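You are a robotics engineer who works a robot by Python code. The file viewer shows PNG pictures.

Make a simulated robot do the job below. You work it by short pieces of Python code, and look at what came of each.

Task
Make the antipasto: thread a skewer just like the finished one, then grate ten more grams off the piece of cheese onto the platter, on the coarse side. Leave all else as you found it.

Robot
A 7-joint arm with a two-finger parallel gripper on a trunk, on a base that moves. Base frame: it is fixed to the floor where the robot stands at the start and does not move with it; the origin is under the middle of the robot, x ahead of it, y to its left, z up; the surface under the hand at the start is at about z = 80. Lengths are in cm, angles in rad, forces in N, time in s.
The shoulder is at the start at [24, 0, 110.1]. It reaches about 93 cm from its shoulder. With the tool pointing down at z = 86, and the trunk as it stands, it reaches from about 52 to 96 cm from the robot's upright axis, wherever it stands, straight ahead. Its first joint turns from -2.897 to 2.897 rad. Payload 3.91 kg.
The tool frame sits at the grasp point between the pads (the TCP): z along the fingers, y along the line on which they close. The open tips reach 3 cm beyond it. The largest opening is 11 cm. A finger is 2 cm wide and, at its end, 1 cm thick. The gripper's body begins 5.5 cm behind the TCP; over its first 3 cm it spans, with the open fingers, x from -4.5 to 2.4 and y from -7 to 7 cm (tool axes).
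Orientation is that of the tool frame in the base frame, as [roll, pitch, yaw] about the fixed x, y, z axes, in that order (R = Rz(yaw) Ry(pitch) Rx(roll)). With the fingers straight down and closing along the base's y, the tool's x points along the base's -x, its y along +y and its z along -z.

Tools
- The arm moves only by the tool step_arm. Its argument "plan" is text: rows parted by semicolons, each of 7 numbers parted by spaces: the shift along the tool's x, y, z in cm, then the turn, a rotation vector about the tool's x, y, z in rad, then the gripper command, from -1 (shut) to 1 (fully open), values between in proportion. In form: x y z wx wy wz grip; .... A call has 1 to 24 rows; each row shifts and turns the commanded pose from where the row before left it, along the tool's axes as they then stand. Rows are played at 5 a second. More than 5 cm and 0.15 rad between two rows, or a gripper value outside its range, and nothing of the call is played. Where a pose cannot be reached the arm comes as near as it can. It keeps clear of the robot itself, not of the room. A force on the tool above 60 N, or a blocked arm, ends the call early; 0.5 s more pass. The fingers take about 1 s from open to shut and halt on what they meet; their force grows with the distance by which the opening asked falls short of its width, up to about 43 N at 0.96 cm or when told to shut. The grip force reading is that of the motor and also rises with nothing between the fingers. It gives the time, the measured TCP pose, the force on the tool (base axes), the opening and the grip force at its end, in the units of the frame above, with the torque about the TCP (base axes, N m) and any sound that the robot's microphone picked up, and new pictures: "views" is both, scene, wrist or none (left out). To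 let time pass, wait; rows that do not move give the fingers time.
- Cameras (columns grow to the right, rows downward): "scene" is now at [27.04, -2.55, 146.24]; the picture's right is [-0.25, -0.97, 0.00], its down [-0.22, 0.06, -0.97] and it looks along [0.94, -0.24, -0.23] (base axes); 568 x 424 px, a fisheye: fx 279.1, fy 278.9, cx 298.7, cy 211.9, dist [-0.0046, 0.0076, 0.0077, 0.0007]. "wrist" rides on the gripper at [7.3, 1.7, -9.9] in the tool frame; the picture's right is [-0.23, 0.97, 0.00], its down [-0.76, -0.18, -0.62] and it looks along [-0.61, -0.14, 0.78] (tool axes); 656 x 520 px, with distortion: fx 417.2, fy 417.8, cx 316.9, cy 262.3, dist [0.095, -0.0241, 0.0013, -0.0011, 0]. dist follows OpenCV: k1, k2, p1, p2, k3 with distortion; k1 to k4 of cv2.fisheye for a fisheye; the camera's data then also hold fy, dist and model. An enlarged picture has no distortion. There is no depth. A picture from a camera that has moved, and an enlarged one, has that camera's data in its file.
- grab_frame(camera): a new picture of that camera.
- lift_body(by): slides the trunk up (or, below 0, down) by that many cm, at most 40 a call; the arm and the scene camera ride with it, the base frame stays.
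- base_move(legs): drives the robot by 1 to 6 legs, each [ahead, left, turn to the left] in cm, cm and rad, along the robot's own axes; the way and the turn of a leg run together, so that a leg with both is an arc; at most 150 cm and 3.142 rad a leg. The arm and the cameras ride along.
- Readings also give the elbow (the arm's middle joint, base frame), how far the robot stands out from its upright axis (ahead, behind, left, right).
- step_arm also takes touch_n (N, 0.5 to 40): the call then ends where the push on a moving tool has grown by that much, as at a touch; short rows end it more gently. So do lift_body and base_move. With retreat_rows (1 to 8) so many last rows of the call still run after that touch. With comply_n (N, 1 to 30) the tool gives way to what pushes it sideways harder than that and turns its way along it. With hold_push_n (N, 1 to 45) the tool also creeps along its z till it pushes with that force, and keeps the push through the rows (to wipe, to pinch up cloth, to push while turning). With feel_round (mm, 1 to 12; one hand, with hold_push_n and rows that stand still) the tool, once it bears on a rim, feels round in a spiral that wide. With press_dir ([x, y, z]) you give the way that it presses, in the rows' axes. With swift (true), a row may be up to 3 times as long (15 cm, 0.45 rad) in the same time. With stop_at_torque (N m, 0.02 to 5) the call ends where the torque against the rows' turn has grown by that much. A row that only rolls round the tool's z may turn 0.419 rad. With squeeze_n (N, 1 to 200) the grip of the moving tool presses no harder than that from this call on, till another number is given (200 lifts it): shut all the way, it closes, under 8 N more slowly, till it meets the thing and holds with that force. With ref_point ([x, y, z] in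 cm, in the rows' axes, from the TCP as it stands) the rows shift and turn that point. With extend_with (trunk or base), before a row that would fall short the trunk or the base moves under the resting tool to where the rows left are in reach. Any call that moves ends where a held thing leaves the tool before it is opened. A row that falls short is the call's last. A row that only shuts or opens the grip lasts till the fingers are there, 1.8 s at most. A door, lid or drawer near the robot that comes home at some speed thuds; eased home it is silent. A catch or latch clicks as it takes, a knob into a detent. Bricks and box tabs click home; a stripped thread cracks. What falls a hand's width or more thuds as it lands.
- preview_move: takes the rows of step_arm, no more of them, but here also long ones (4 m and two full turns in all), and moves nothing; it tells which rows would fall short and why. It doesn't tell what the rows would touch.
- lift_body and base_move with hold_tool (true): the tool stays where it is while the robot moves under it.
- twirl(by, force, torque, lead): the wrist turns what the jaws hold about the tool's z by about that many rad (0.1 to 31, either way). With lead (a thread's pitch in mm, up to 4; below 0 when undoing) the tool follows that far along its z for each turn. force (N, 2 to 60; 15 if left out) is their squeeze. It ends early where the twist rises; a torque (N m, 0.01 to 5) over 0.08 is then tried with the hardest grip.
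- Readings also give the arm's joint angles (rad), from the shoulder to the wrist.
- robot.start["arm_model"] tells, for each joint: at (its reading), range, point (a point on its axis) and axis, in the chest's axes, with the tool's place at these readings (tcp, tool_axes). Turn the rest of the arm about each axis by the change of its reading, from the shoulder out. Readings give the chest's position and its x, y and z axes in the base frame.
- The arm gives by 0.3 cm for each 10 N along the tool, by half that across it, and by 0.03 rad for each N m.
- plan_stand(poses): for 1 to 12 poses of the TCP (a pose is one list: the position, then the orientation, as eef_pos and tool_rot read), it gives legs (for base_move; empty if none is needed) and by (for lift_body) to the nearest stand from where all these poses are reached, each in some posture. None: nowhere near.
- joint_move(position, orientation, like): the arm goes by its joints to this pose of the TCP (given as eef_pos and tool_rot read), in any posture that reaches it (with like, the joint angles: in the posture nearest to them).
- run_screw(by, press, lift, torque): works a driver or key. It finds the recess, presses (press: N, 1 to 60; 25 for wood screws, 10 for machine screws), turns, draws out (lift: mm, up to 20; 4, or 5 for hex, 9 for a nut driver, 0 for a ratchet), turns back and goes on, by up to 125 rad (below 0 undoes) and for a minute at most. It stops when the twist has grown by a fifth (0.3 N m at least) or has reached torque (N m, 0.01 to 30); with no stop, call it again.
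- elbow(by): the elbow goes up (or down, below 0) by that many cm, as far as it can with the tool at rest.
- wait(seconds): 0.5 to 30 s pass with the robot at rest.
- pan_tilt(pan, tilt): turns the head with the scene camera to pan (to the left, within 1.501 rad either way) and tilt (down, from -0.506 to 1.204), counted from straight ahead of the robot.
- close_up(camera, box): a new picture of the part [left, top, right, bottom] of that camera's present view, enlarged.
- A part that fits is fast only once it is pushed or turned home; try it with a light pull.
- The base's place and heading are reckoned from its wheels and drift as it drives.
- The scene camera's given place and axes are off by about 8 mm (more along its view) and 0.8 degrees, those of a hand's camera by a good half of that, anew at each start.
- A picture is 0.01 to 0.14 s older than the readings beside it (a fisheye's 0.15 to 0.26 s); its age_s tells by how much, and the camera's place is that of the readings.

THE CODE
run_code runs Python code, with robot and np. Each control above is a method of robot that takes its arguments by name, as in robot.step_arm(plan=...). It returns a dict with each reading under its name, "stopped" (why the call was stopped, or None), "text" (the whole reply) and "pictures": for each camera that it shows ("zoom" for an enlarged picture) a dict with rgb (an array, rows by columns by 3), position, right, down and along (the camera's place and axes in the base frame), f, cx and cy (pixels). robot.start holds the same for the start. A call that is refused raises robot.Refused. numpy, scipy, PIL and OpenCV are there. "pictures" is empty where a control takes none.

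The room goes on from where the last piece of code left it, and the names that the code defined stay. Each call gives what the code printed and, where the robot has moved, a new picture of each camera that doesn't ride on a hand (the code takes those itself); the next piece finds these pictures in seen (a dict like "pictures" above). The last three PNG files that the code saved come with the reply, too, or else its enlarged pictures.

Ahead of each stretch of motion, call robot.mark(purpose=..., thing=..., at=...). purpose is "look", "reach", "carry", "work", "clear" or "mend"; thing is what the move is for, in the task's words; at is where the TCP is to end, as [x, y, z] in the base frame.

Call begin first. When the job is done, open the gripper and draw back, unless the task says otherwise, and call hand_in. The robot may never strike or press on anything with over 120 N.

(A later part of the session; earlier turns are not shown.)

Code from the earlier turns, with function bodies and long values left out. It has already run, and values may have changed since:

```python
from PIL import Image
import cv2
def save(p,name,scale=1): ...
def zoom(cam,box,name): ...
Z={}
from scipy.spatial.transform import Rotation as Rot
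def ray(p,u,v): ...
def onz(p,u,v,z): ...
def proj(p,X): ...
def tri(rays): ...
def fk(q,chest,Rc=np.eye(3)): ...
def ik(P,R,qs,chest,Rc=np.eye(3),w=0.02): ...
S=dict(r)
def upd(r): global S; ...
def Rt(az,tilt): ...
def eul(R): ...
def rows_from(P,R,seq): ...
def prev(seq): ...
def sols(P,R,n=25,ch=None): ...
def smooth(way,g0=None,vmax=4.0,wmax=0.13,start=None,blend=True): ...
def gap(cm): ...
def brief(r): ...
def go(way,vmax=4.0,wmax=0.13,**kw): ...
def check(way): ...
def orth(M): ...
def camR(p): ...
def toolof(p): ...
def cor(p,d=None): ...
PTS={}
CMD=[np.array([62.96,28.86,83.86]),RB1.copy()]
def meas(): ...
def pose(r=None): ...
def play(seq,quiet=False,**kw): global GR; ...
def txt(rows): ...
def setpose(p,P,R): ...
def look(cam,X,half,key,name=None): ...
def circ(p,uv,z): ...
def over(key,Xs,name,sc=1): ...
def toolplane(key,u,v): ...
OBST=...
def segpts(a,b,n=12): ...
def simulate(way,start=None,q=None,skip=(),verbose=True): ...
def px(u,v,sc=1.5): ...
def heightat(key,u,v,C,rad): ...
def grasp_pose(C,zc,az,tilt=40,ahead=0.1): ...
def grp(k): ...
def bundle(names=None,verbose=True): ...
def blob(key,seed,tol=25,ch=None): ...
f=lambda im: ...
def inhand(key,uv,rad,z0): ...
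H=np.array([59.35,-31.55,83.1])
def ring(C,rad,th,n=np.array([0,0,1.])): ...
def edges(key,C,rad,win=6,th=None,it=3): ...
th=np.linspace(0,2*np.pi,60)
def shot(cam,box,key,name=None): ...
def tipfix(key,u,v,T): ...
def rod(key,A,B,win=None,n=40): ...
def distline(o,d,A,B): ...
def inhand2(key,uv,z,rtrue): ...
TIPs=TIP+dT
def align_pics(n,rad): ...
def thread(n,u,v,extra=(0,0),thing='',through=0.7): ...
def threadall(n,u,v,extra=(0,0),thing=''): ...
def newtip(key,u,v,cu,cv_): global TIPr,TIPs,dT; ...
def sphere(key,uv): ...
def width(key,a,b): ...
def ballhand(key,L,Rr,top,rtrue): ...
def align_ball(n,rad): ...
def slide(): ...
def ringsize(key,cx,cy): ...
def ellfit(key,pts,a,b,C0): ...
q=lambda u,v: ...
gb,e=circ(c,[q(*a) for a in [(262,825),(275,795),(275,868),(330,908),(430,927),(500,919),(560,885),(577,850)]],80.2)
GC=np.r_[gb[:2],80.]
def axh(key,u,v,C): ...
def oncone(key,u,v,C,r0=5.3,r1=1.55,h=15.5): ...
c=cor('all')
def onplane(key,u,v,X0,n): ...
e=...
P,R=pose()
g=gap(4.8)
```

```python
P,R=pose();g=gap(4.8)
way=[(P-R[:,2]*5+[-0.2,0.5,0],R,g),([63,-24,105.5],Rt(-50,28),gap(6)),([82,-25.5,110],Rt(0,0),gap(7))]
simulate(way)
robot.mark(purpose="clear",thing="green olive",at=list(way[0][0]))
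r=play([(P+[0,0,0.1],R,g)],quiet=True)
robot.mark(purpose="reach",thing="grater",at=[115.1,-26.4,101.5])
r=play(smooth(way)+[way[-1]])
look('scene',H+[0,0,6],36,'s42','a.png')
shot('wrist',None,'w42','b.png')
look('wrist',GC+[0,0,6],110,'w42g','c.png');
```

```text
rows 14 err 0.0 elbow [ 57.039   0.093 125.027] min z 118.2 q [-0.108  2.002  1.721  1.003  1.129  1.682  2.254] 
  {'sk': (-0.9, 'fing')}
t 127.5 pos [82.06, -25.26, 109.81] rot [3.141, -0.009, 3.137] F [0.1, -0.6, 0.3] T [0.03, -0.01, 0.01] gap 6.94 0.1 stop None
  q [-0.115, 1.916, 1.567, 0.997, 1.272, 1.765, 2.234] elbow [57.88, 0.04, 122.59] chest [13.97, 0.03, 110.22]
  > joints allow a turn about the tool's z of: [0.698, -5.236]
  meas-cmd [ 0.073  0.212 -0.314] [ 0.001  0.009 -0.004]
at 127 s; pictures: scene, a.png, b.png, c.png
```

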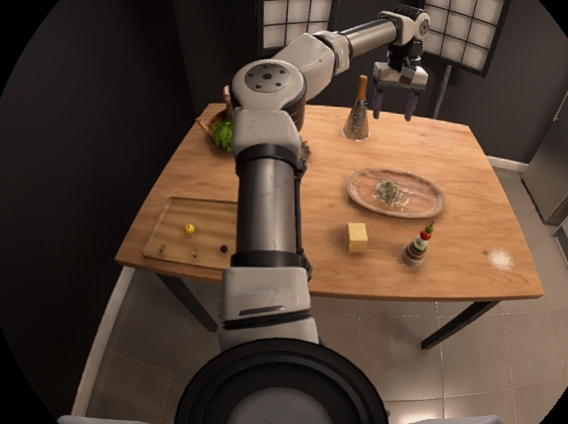

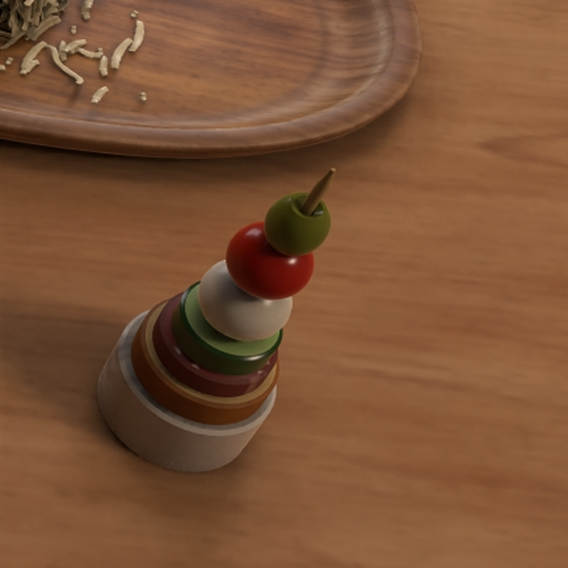

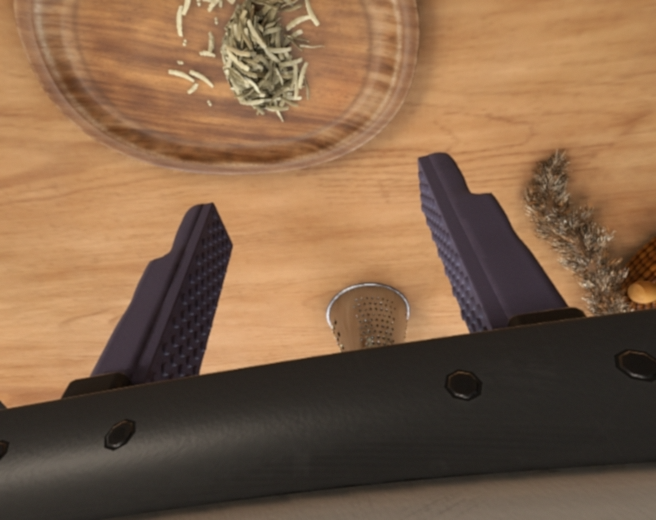

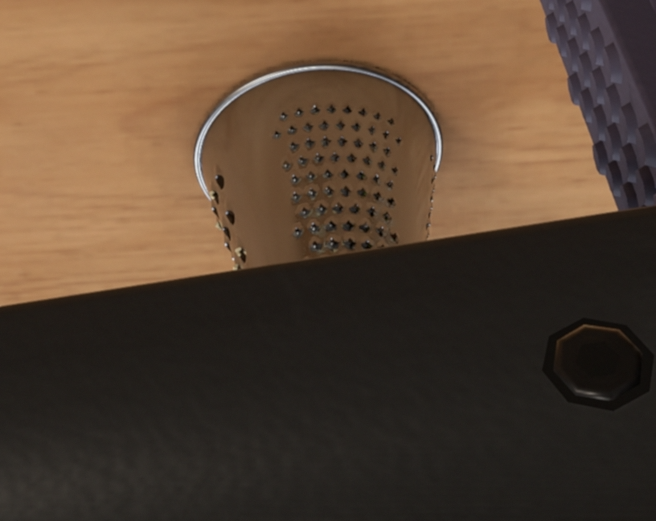

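```python
shot('wrist',[10,0,430,200],'w42p','c.png')
shot('scene',[340,140,450,250],'s42p')
shot('scene',[368,172,416,220],'s42h')
print(circ(cor('w42g'),[(198,160),(207,195),(230,100),(320,67),(400,85),(440,145),(438,168)],80.2))
def drive(legs,**kw):
    P,R=pose();m0=meas();b0=np.array(S['robot x, y, heading'])
    r=upd(robot.base_move(legs=legs,**kw));m=meas();brief(r);print('  base',b0,r['robot x, y, heading'],r['stands out'])
    CMD[0]=P+m[0]-m0[0];CMD[1]=Rot.from_euler('z',r['robot x, y, heading'][2]-b0[2]).as_matrix()@R;return r
r=drive([[28,0,0]])
shot('wrist',None,'w43');over('w43',[GC,GC+[0,0,23.8]],'a.png',1.3)
look('wrist',GC+[0,0,18],125,'w43g');over('w43g',np.r_[ring(GC+[0,0,.2],5.31,th),[GC+[0,0,23.8]]],'b.png',1.5)
```

```text
(array([114.992, -26.279,   5.355]), np.float64(0.041126959035079125))
t 129.7 pos [109.98, -25.03, 109.62] rot [-3.141, -0.004, 3.14] F [-1.2, 0.0, 0.4] T [-0.02, -0.01, 0.01] gap 6.94 0.1 stop None
  q [-0.119, 1.916, 1.566, 1.004, 1.274, 1.761, 2.232] elbow [85.71, 1.07, 122.82] chest [41.79, 0.34, 110.29]
  base [-0.19 -0.23  0.  ] [27.83, 0.39, 0.002] [87.3, 34.0, 34.0, 34.0]
at 130 s; pictures: scene, c.png, a.png, b.png
```

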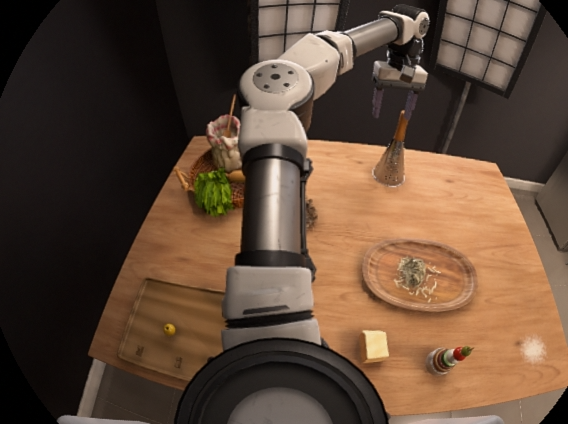

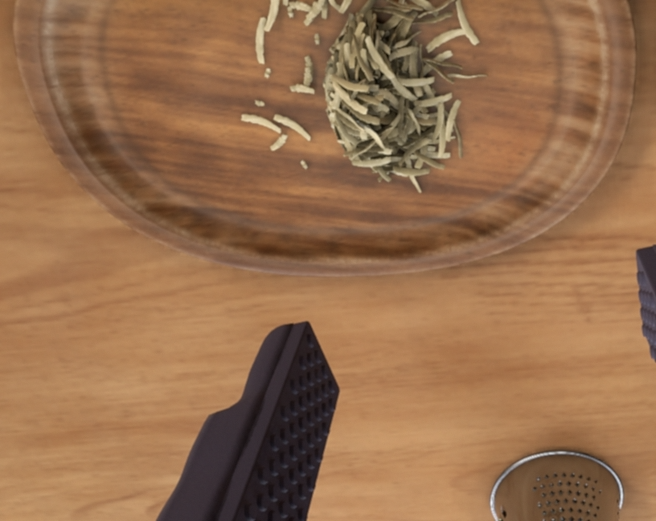

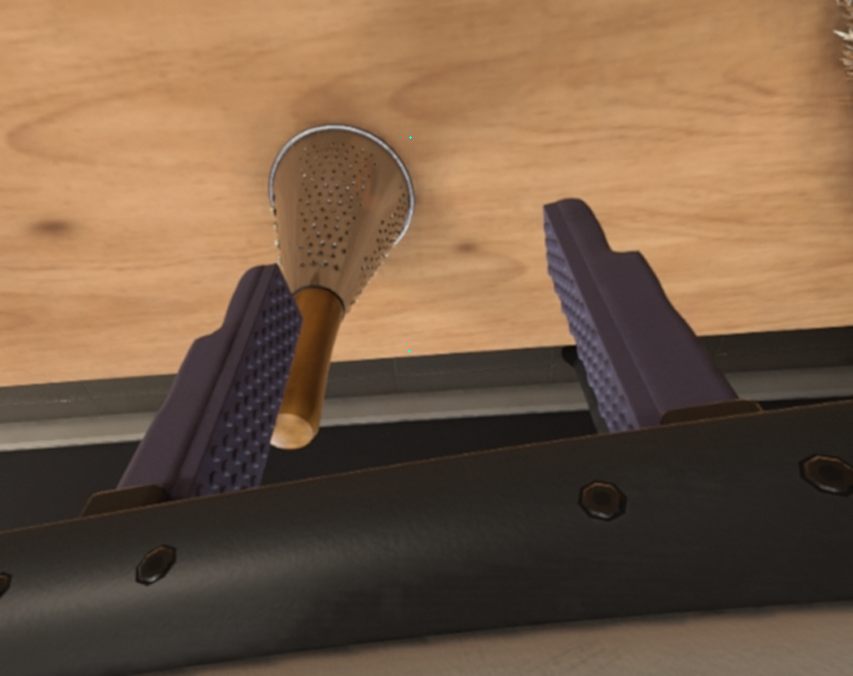

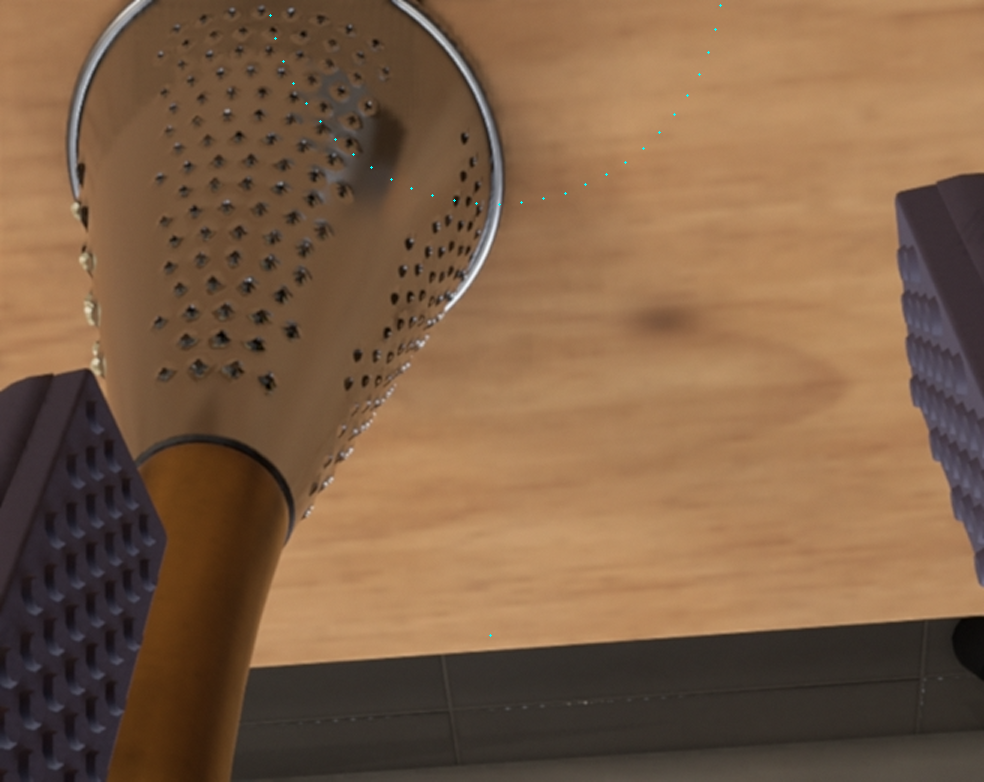

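```python
r=upd(robot.wait(seconds=2));brief(r);print(r['robot x, y, heading'])
shot('scene',None,'s44');over('s44',[PTS['yel'],H,TIPs,[62.05,-14.9,85.25],[67.2,-19,85.25],GC,GC+[0,0,23.8],[74.5,-34.8,80.6],[60,49,80],[125.4,-85,80]],'a.png',1.7)
shot('scene',[350,225,490,380],'s44p');save(Z['s44p'],'b.png',1.7)
shot('wrist',[160,85,370,355],'w44');save(Z['w44'],'c.png',1.5)
```

```text
t 131.7 pos [110.01, -25.03, 109.64] rot [-3.141, -0.004, 3.14] F [0.3, -0.2, -1.1] T [0.01, -0.02, -0.02] gap 6.94 0.1 stop None
  q [-0.119, 1.916, 1.566, 1.004, 1.274, 1.761, 2.232] elbow [85.62, 0.76, 122.21] chest [41.82, 0.34, 110.29]
  > mean force: [0.17, 0.05, 0.06]
[27.88, 0.39, 0.002]
at 132 s; pictures: scene, a.png, b.png, c.png
```

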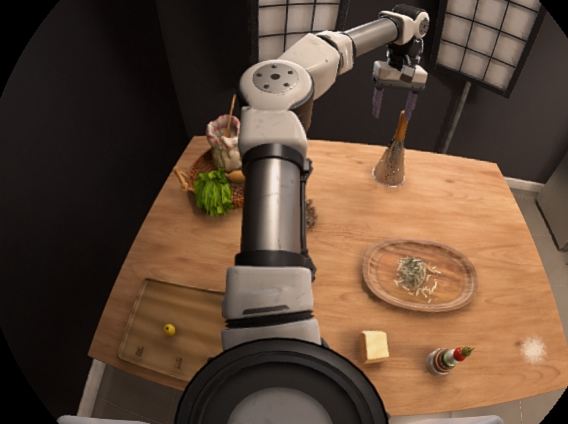

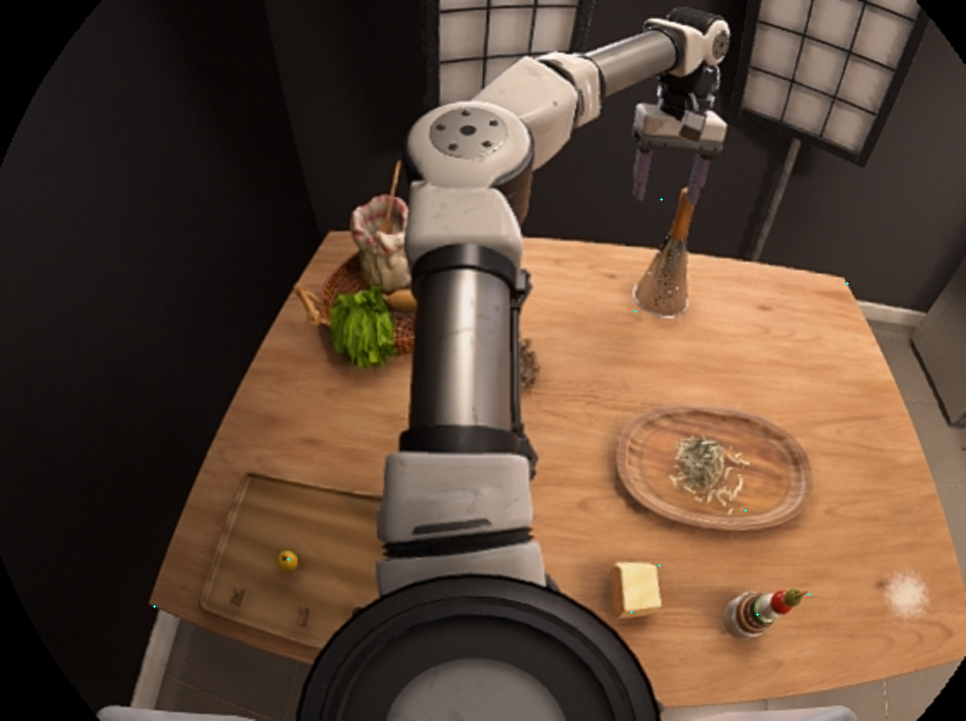

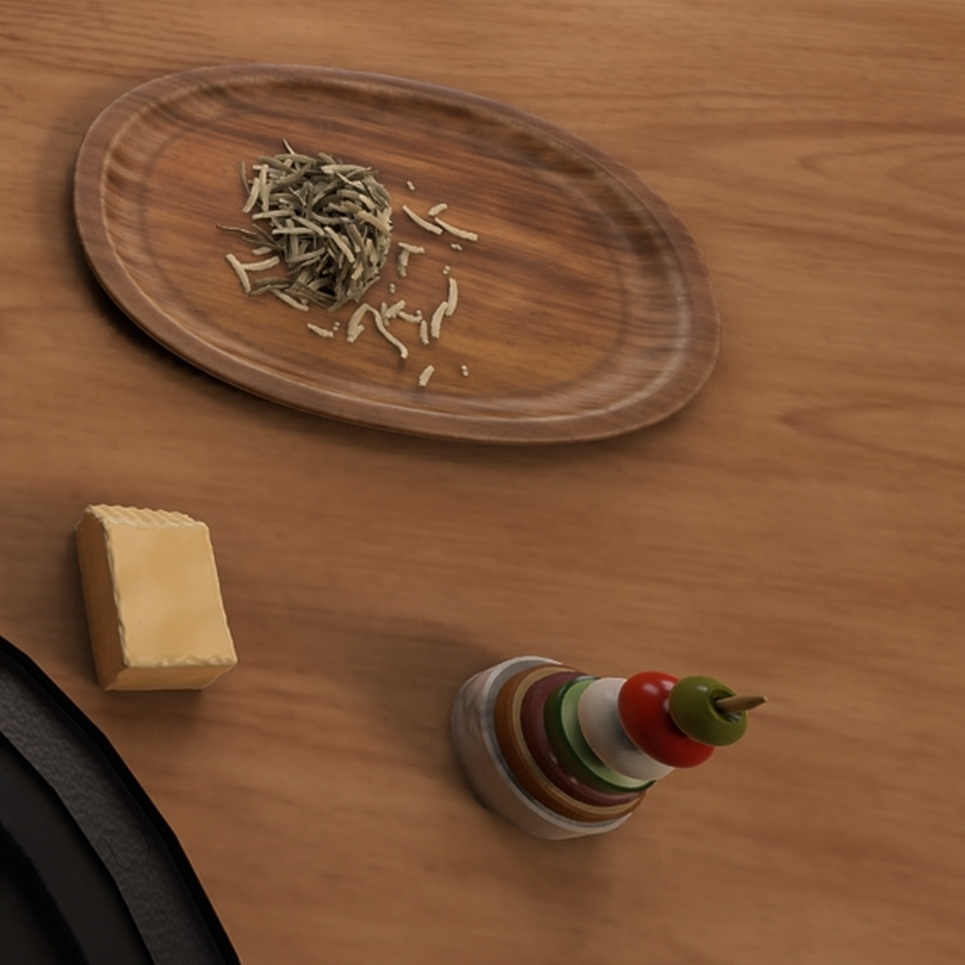

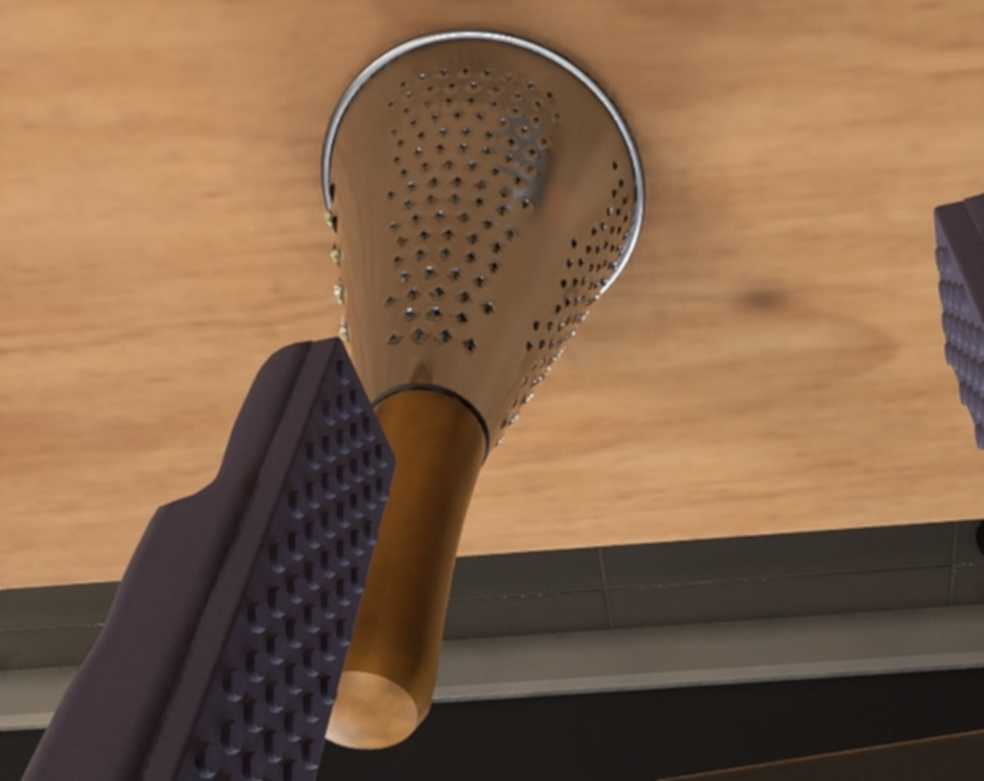

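```python
c=cor('w44');gb2,e=circ(c,[px(*a) for a in [(326,170),(340,110),(390,56),(470,35),(560,61),(620,125),(640,200),(615,275)]],80.2);print(gb2,e)
GC2=np.r_[gb2[:2],80.];print('top',axh('w44',*px(372,710),GC2),'cone top',axh('w44',*px(488,440),GC2))
print('knot',onz(c,*px(765,298),80))
for a in [(390,105),(551,96),(393,339),(470,345),(614,164),(332,190),(530,345),(467,73),(432,313)]:print(a,oncone('w44',*px(*a),GC2,5.4,1.6,14.8))
# top-down maps before and after
def ortho(key,x0,x1,y0,y1,z=80,s=12):
    xs=np.arange(x1,x0,-1/s);ys=np.arange(y1,y0,-1/s);X=np.stack(np.meshgrid(xs,ys,indexing='ij'),-1).reshape(-1,2)
    uv=proj(cor(key),np.c_[X,np.full(len(X),z)]).reshape(len(xs),len(ys),2).astype(np.float32)
    return cv2.remap(Z[key]['rgb'].astype(np.uint8),uv[...,0],uv[...,1],cv2.INTER_CUBIC)
Image.fromarray(np.hstack([ortho('w42',95,140,-50,-5),ortho('w43',95,140,-50,-5)])).save('a.png')
shot('scene',[355,95,445,195],'s44g');save(Z['s44g'],'b.png',1.7)
Image.fromarray(np.vstack([ortho('s42p',68,94,-51,-14,80.6,20),ortho('s44p',68,94,-51,-14,80.6,20)])).save('c.png')
```

```text
[118.379 -32.567   5.318] 0.044149880958414656
top (np.float64(103.47), 0.21) cone top (np.float64(94.14), 1.52)
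knot [124.567 -23.929  80.   ]
(390, 105) (np.float64(-164.9), np.float64(82.9))
(551, 96) (np.float64(134.2), np.float64(82.1))
(393, 339) (np.float64(-170.2), np.float64(92.9))
(470, 345) (np.float64(134.7), np.float64(93.0))
(614, 164) (np.float64(99.4), np.float64(82.0))
(332, 190) (np.float64(-122.9), np.float64(83.2))
(530, 345) (np.float64(93.3), np.float64(91.2))
(467, 73) (np.float64(165.5), np.float64(82.2))
(432, 313) (np.float64(164.1), np.float64(92.2))
at 132 s; pictures: a.png, b.png, c.png
```

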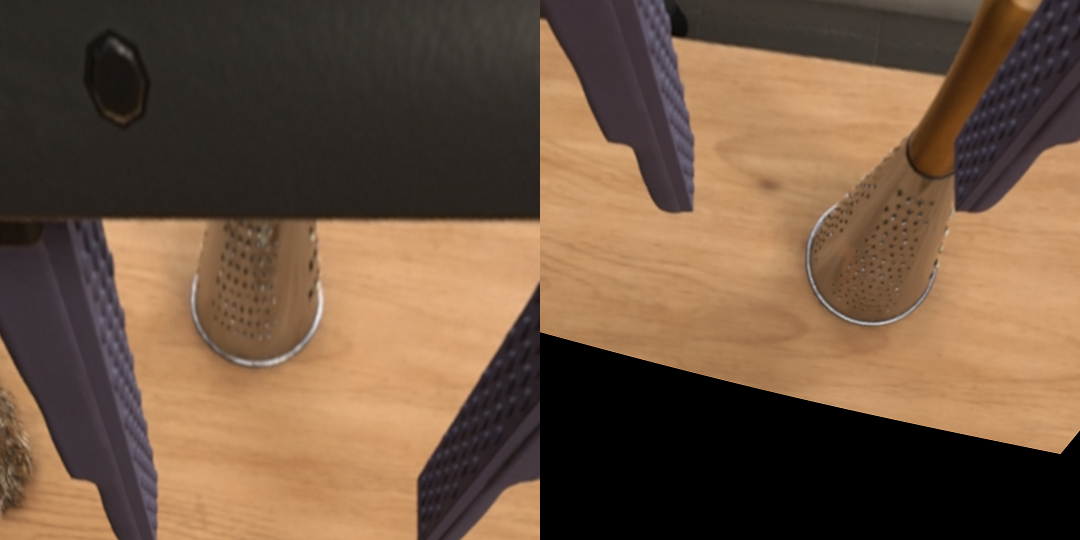

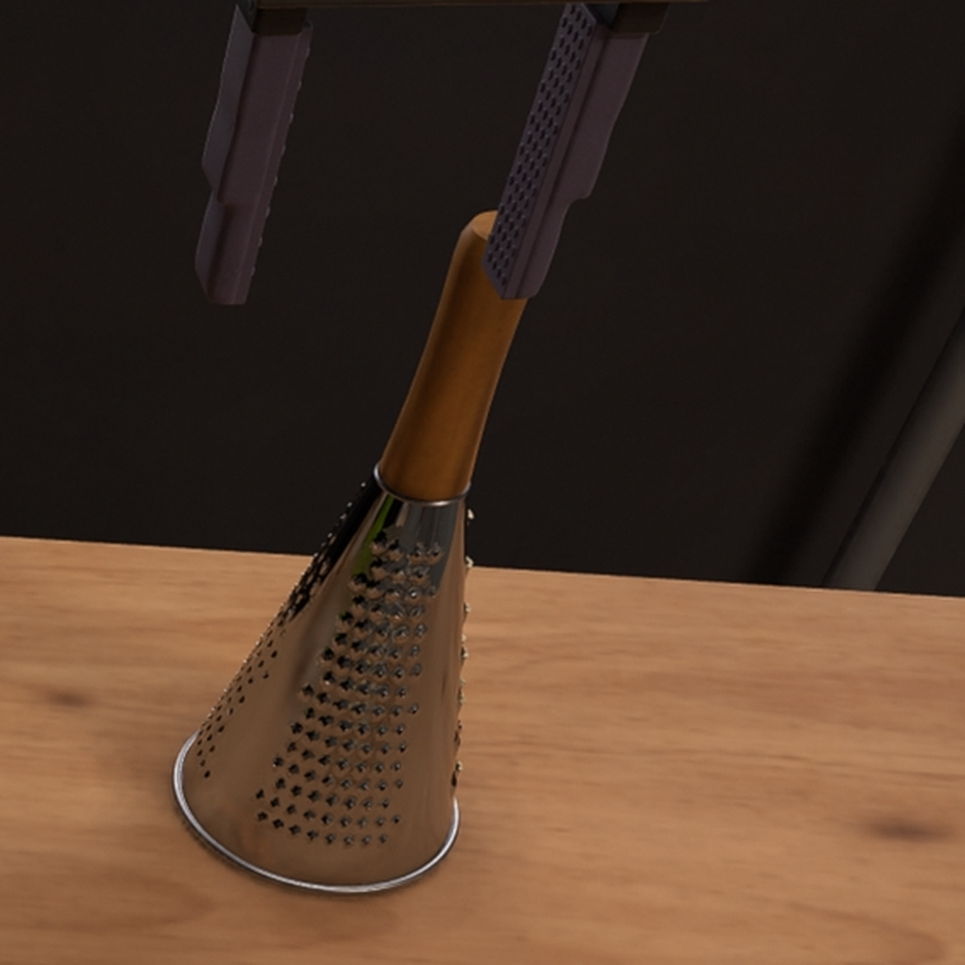

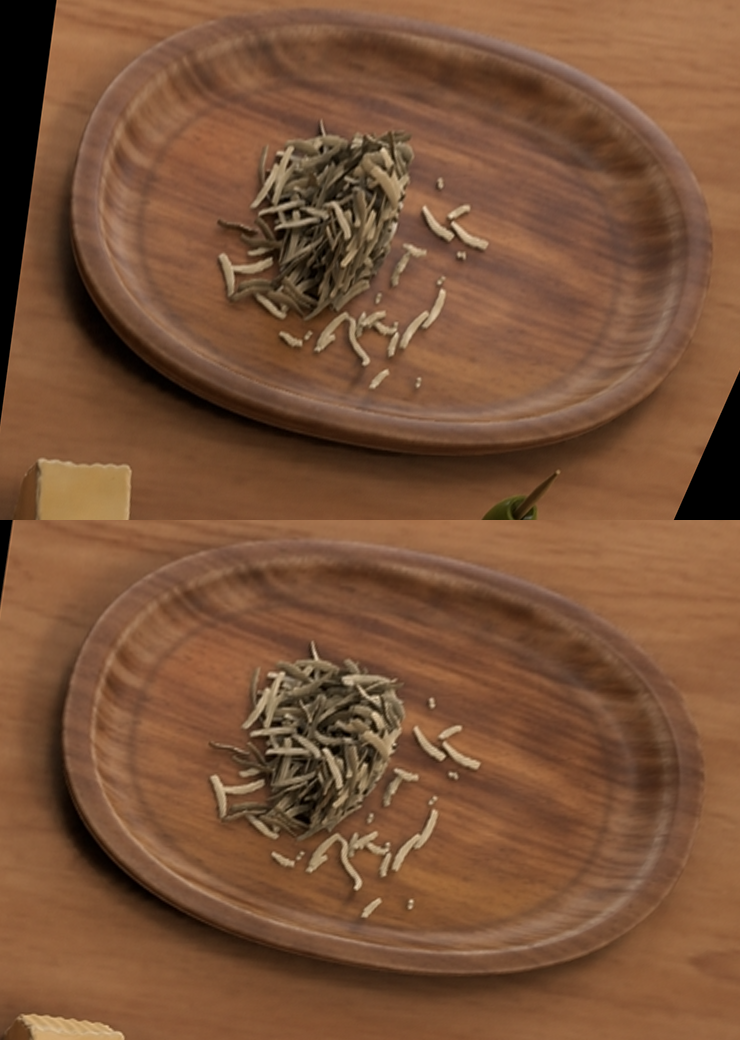

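```python
OBST.update(gr=((118.4,-32.6),1.5,103.7),grb=((118.4,-32.6),5,86))
RG=Rt(-22,20);PG=np.array([118.4,-32.62,101.3]);g=gap(7)
way=[(PG+[-4.0,1.6,6.2],RG,g)]
RG2=Rt(-22+155,20)
rest=[(PG,RG,g),(PG+[-2,0,5],RG,g),([98,-36,108],Rt(50,20),g),([79.6,-38.6,107],RG2,g),([79.6,-38.6,102],RG2,g),([79.6,-38.6,110],RG2,g)]
simulate(way);simulate(way+rest,skip=('gr',));prev(way+rest)
```

```text
rows 5 err 0.0 elbow [ 86.307   0.08  121.193] min z 121.2 q [-0.092  1.88   1.584  1.095  1.495  1.417  2.506] 
  {'gr': (3.3, 'fing')}
rows 33 err 0.0 elbow [ 81.247  -7.695 129.719] min z 118.5 q [ 0.154  2.155  1.715  1.477  0.736  1.76  -0.759] 
  {}
every row is in reach
at 132 s; pictures: scene
```

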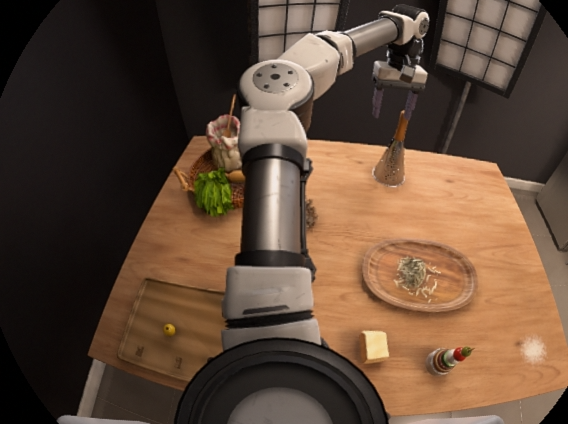

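```python
robot.mark(purpose="reach",thing="grater",at=list(PG))
r=play(smooth(way)+[way[-1]])
shot('wrist',[130,0,530,350],'w45');over('w45',np.r_[ring(GC2+[0,0,.2],5.31,th),[GC2+[0,0,23.6]],ring(GC2+[0,0,14.5],1.6,th[::3])],'b.png',1.5)
```

```text
t 133.1 pos [114.54, -30.86, 107.31] rot [-3.138, 0.347, 2.753] F [0.8, 0.1, -0.7] T [-0.01, 0.02, 0.01] gap 6.94 0.1 stop None
  q [-0.103, 1.873, 1.58, 1.103, 1.496, 1.414, 2.512] elbow [86.47, 0.39, 121.03] chest [41.82, 0.33, 110.29]
  > joints allow a turn about the tool's z of: [0.349, -5.585]
  meas-cmd [ 0.07   0.118 -0.248] [-0.003  0.003 -0.007]
at 133 s; pictures: scene, b.png
```

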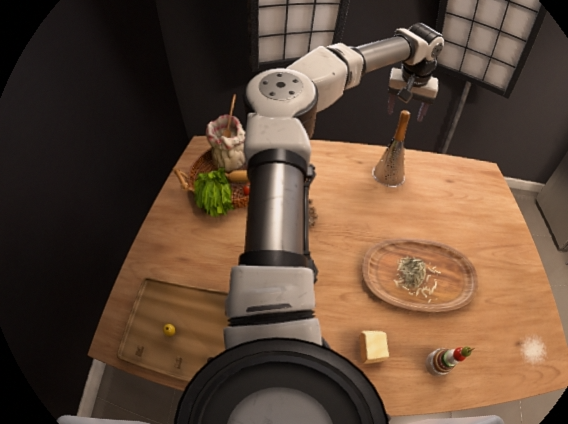

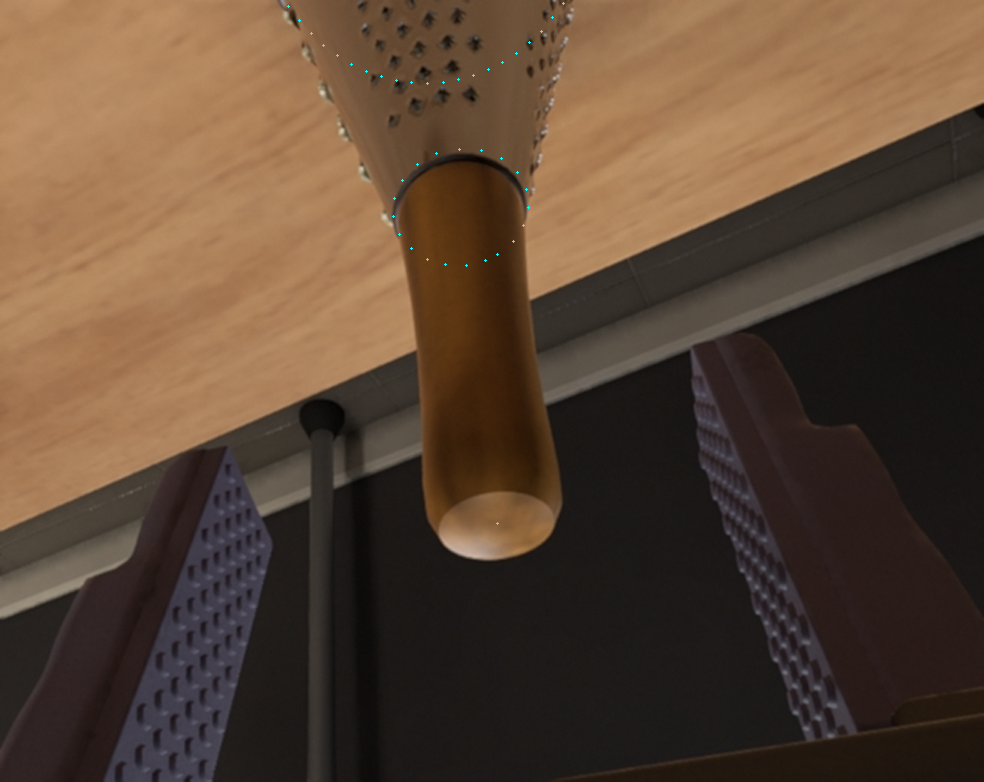

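```python
PG=np.array([118.13,-32.63,101.9])
r=play(smooth([(PG,RG,gap(5))],vmax=2.5)+[(PG,RG,gap(5)),(PG,RG,-1)],squeeze_n=35)
shot('wrist',None,'w46','a.png')
Pm,Rm=meas();gbase=Rm.T@(GC2-Pm);print(gbase)
assert 2.2<S['finger_gap']<3.2
GP=np.array([80.2,-38.3,80.6])
RG2=Rt(-22+154,20)
Pp=GP+[0,0,3.8]-RG2@gbase
way=[(PG+[-0.5,0,3.5],RG,-1),([108,-35,107],Rt(15,20),-1),([92,-38.5,107],Rt(85,20),-1),(Pp,RG2,-1)]
robot.mark(purpose="carry",thing="grater",at=list(GP-RG2@gbase))
r=play(smooth(way,wmax=0.14)+[way[-1]]*2)
r=upd(robot.wait(seconds=2));brief(r)
shot('wrist',None,'w47','c.png')
look('scene',GP+[0,3,9],75,'s47');over('s47',np.r_[ring(GP+[0,0,4],5.31,th),ring(GP,5.45,th)],'b.png',1.7)
```

```text
t 135.5 pos [118.01, -32.41, 101.71] rot [-3.137, 0.346, 2.754] F [-0.2, -0.1, -0.1] T [0.07, -0.04, 0.0] gap 2.48 27.2 stop None
  q [0.005, 1.777, 1.635, 0.911, 1.541, 1.347, 2.602] elbow [86.94, -3.34, 117.07] chest [41.82, 0.33, 110.29]
  > mean force: [-0.08, 0.02, 0.02]
  > joints allow a turn about the tool's z of: [0.349, -5.585]
  meas-cmd [-0.118  0.232 -0.295] [-0.002  0.005 -0.005]
[ 6.937  0.072 20.464]
t 140.4 pos [80.65, -38.28, 105.72] rot [3.141, 0.349, -0.846] F [-0.1, 0.3, -1.2] T [0.01, -0.01, 0.0] gap 2.47 34.3 stop None
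  q [0.126, 1.998, 1.635, 1.524, 0.89, 1.778, -0.801] elbow [83.97, -7.21, 124.78] chest [41.83, 0.33, 110.28]
  > mean force: [-0.41, 0.05, -1.6]
  > joints allow a turn about the tool's z of: [3.84, -2.269]
  meas-cmd [ 0.032  0.294 -0.223] [-0.002  0.001 -0.007]
t 142.4 pos [80.67, -38.28, 105.71] rot [3.141, 0.349, -0.847] F [-0.2, -1.0, -1.9] T [-0.03, 0.01, 0.02] gap 2.47 33.7 stop None
  q [0.126, 2.0, 1.635, 1.522, 0.89, 1.778, -0.799] elbow [83.97, -7.21, 124.78] chest [41.83, 0.33, 110.28]
  > mean force: [0.07, 0.17, -1.7]
at 142 s; pictures: scene, a.png, c.png, b.png
```

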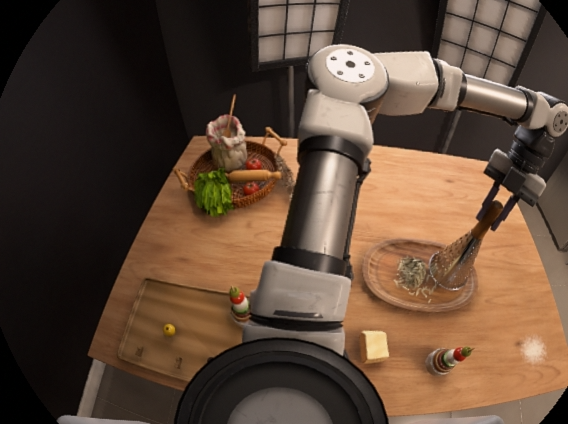

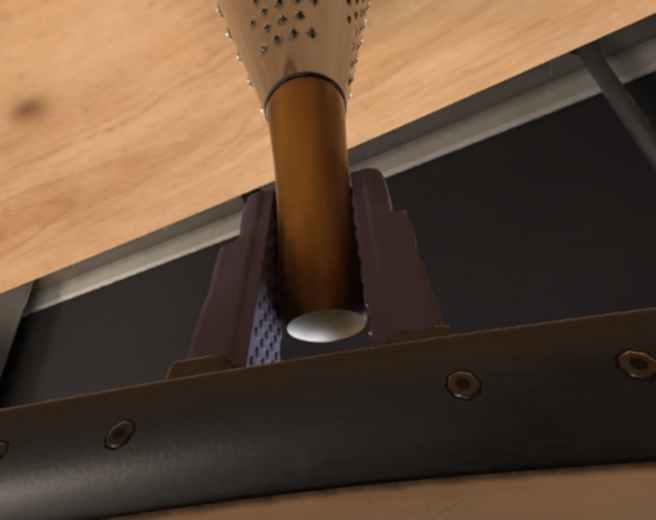

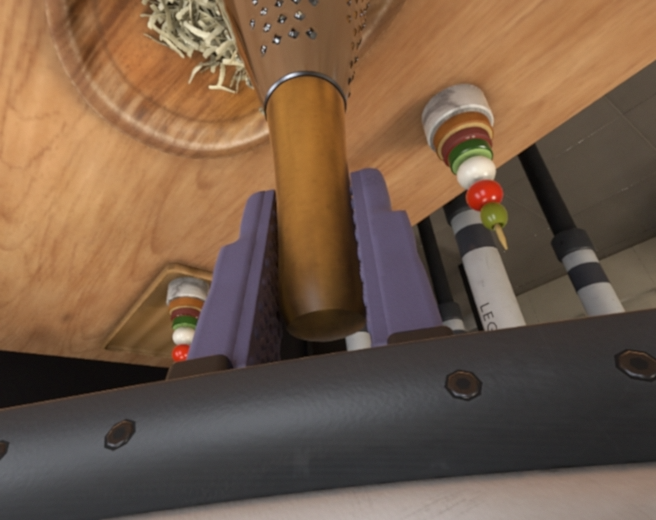

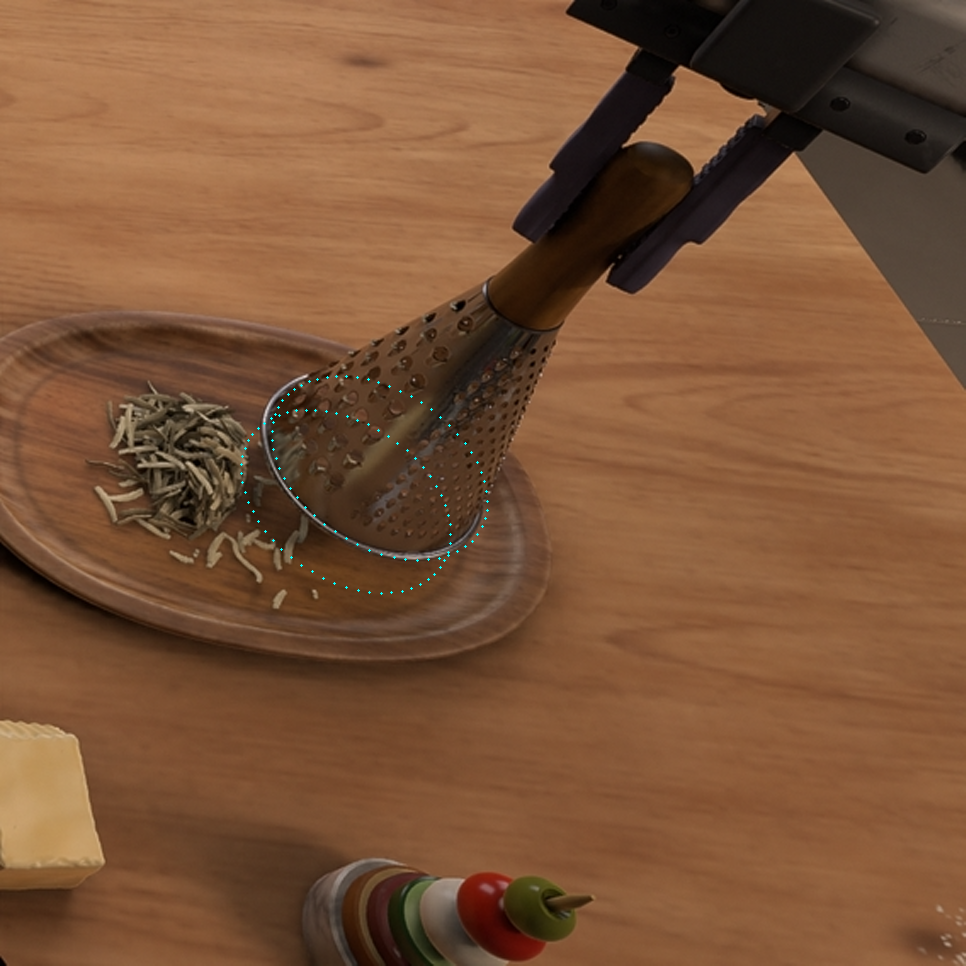

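```python
Pm,Rm=meas();Gh=Pm+Rm@gbase;print(Gh)
look('scene',Gh+[0,0,7],40,'s47z');save(Z['s47z'],'a.png',1.7)
Cg,rg,e=edges('s47z',Gh+[0,0,.2],5.3,th=np.radians(np.linspace(60,250,40)),win=8);print(Cg,rg,e)
def unwrap(key,C,a0=0,a1=270,name='b.png'):
    A=np.radians(np.arange(a0,a1,0.25));hs=np.arange(15,0,-1/30);AA,HH=np.meshgrid(A,hs);rr=5.35+(1.6-5.35)*HH/14.6
    X=np.stack([C[0]+rr*np.cos(AA),C[1]+rr*np.sin(AA),C[2]+HH],-1).reshape(-1,3)
    uv=proj(cor(key),X).reshape(*AA.shape,2).astype(np.float32);im=cv2.remap(Z[key]['rgb'].astype(np.uint8),uv[...,0],uv[...,1],cv2.INTER_CUBIC)
    im=np.clip(im*1.6,0,255).astype(np.uint8)
    for a in range(a0,a1,20):cv2.putText(im,'|%d'%a,((a-a0)*4-2,440),0,0.45,(0,255,255),1)
    Image.fromarray(im).save(name)
unwrap('s47z',np.r_[Cg[:2],Gh[2]])
im=ortho('s44p',68,94,-51,-14,80.6,24).copy()
for x in range(70,94,2):
    for y in range(-50,-14,2):cv2.circle(im,(int((-14-y)*24),int((94-x)*24)),2 if x%10==0 and y%10==0 else 1,(0,255,255),-1)
cv2.circle(im,(int((-14+38.3)*24),int((94-80.2)*24)),int(5.45*24),(255,255,0),1)
Image.fromarray(im).save('c.png')
```

```text
[ 80.238 -38.038  84.172]
[ 80.61  -38.206  84.372] 5.325170150551679 0.3148791197202701
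at 142 s; pictures: a.png, b.png, c.png
```

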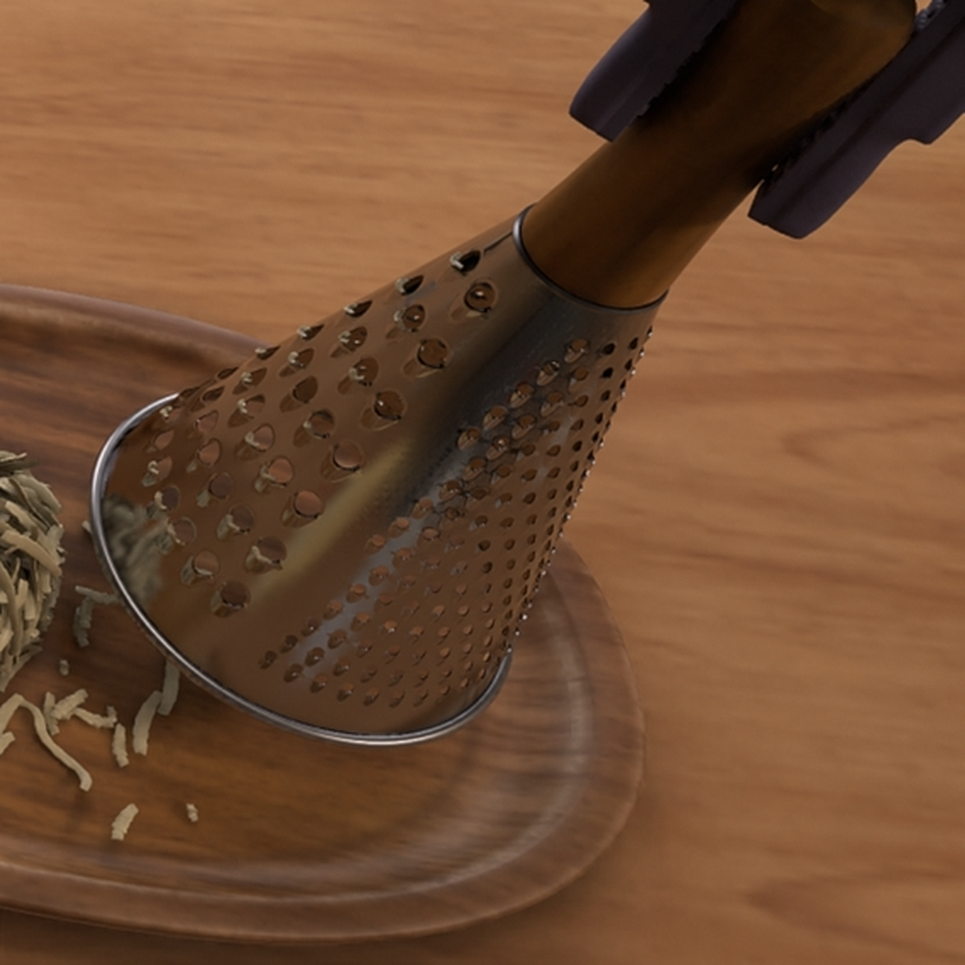

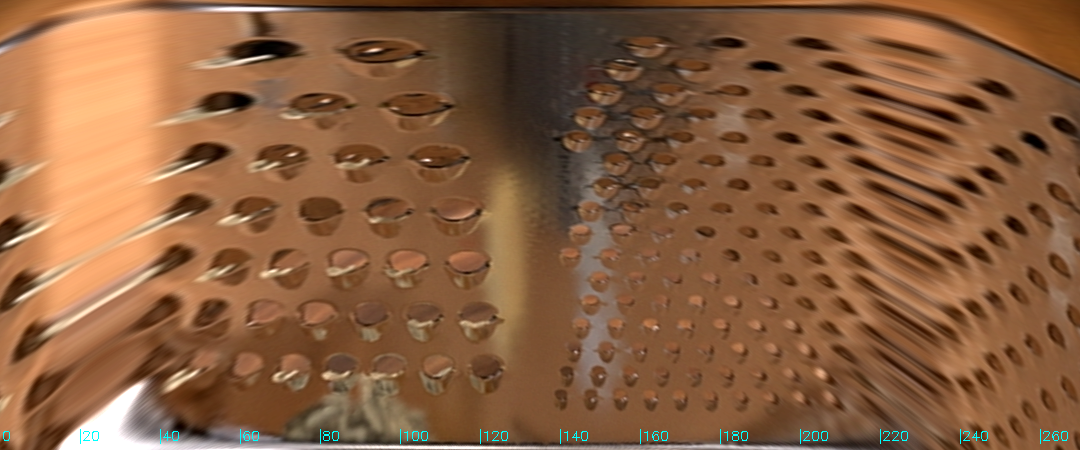

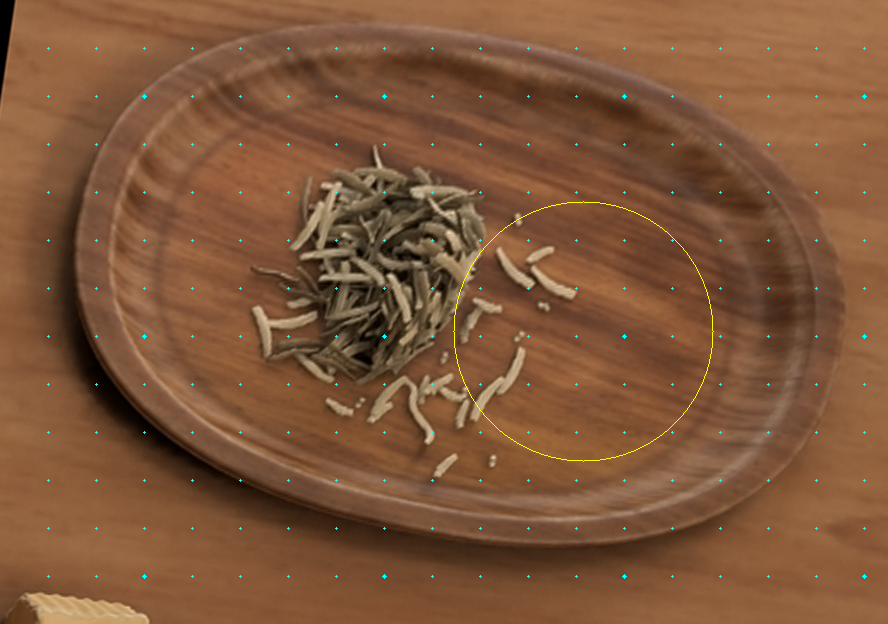

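```python
P,R=pose()
seq=[(P+[-0.9*k,-0.7*k,-z],R,-1) for k,z in ((0.5,0.4),(0.9,1.0),(1,1.7),(1,2.3),(1,2.8),(1,3.15),(1,3.45),(1,3.7),(1,3.9),(1,4.1),(1,4.3))]
r=play(seq,touch_n=3.5)
Pm,Rm=meas();Gh=Pm+Rm@gbase;print(Gh)
look('scene',Gh+[0,0,6],50,'s48');save(Z['s48'],'a.png',1.7)
```

```text
t 145.0 pos [79.68, -38.77, 102.53] rot [-3.139, 0.349, -0.846] F [-0.8, 1.0, -0.5] T [0.04, -0.12, 0.0] gap 2.47 34.0 stop stopped in row 9: the force on the tool changed by as much as was asked; the commanded pose now lies on the row's line, as far along as the tool got
  q [0.145, 1.96, 1.672, 1.559, 0.925, 1.723, -0.826] elbow [84.74, -8.02, 123.7] chest [41.82, 0.34, 110.28]
  > joints allow a turn about the tool's z of: [4.014, -2.269]
  > stopped in row 9: the force on the tool changed by as much as was asked; the commanded pose now lies on the row's line, as far along as the tool got
  meas-cmd [0. 0. 0.] [0. 0. 0.]
[ 79.293 -38.518  80.882]
at 148 s; pictures: scene, a.png
```

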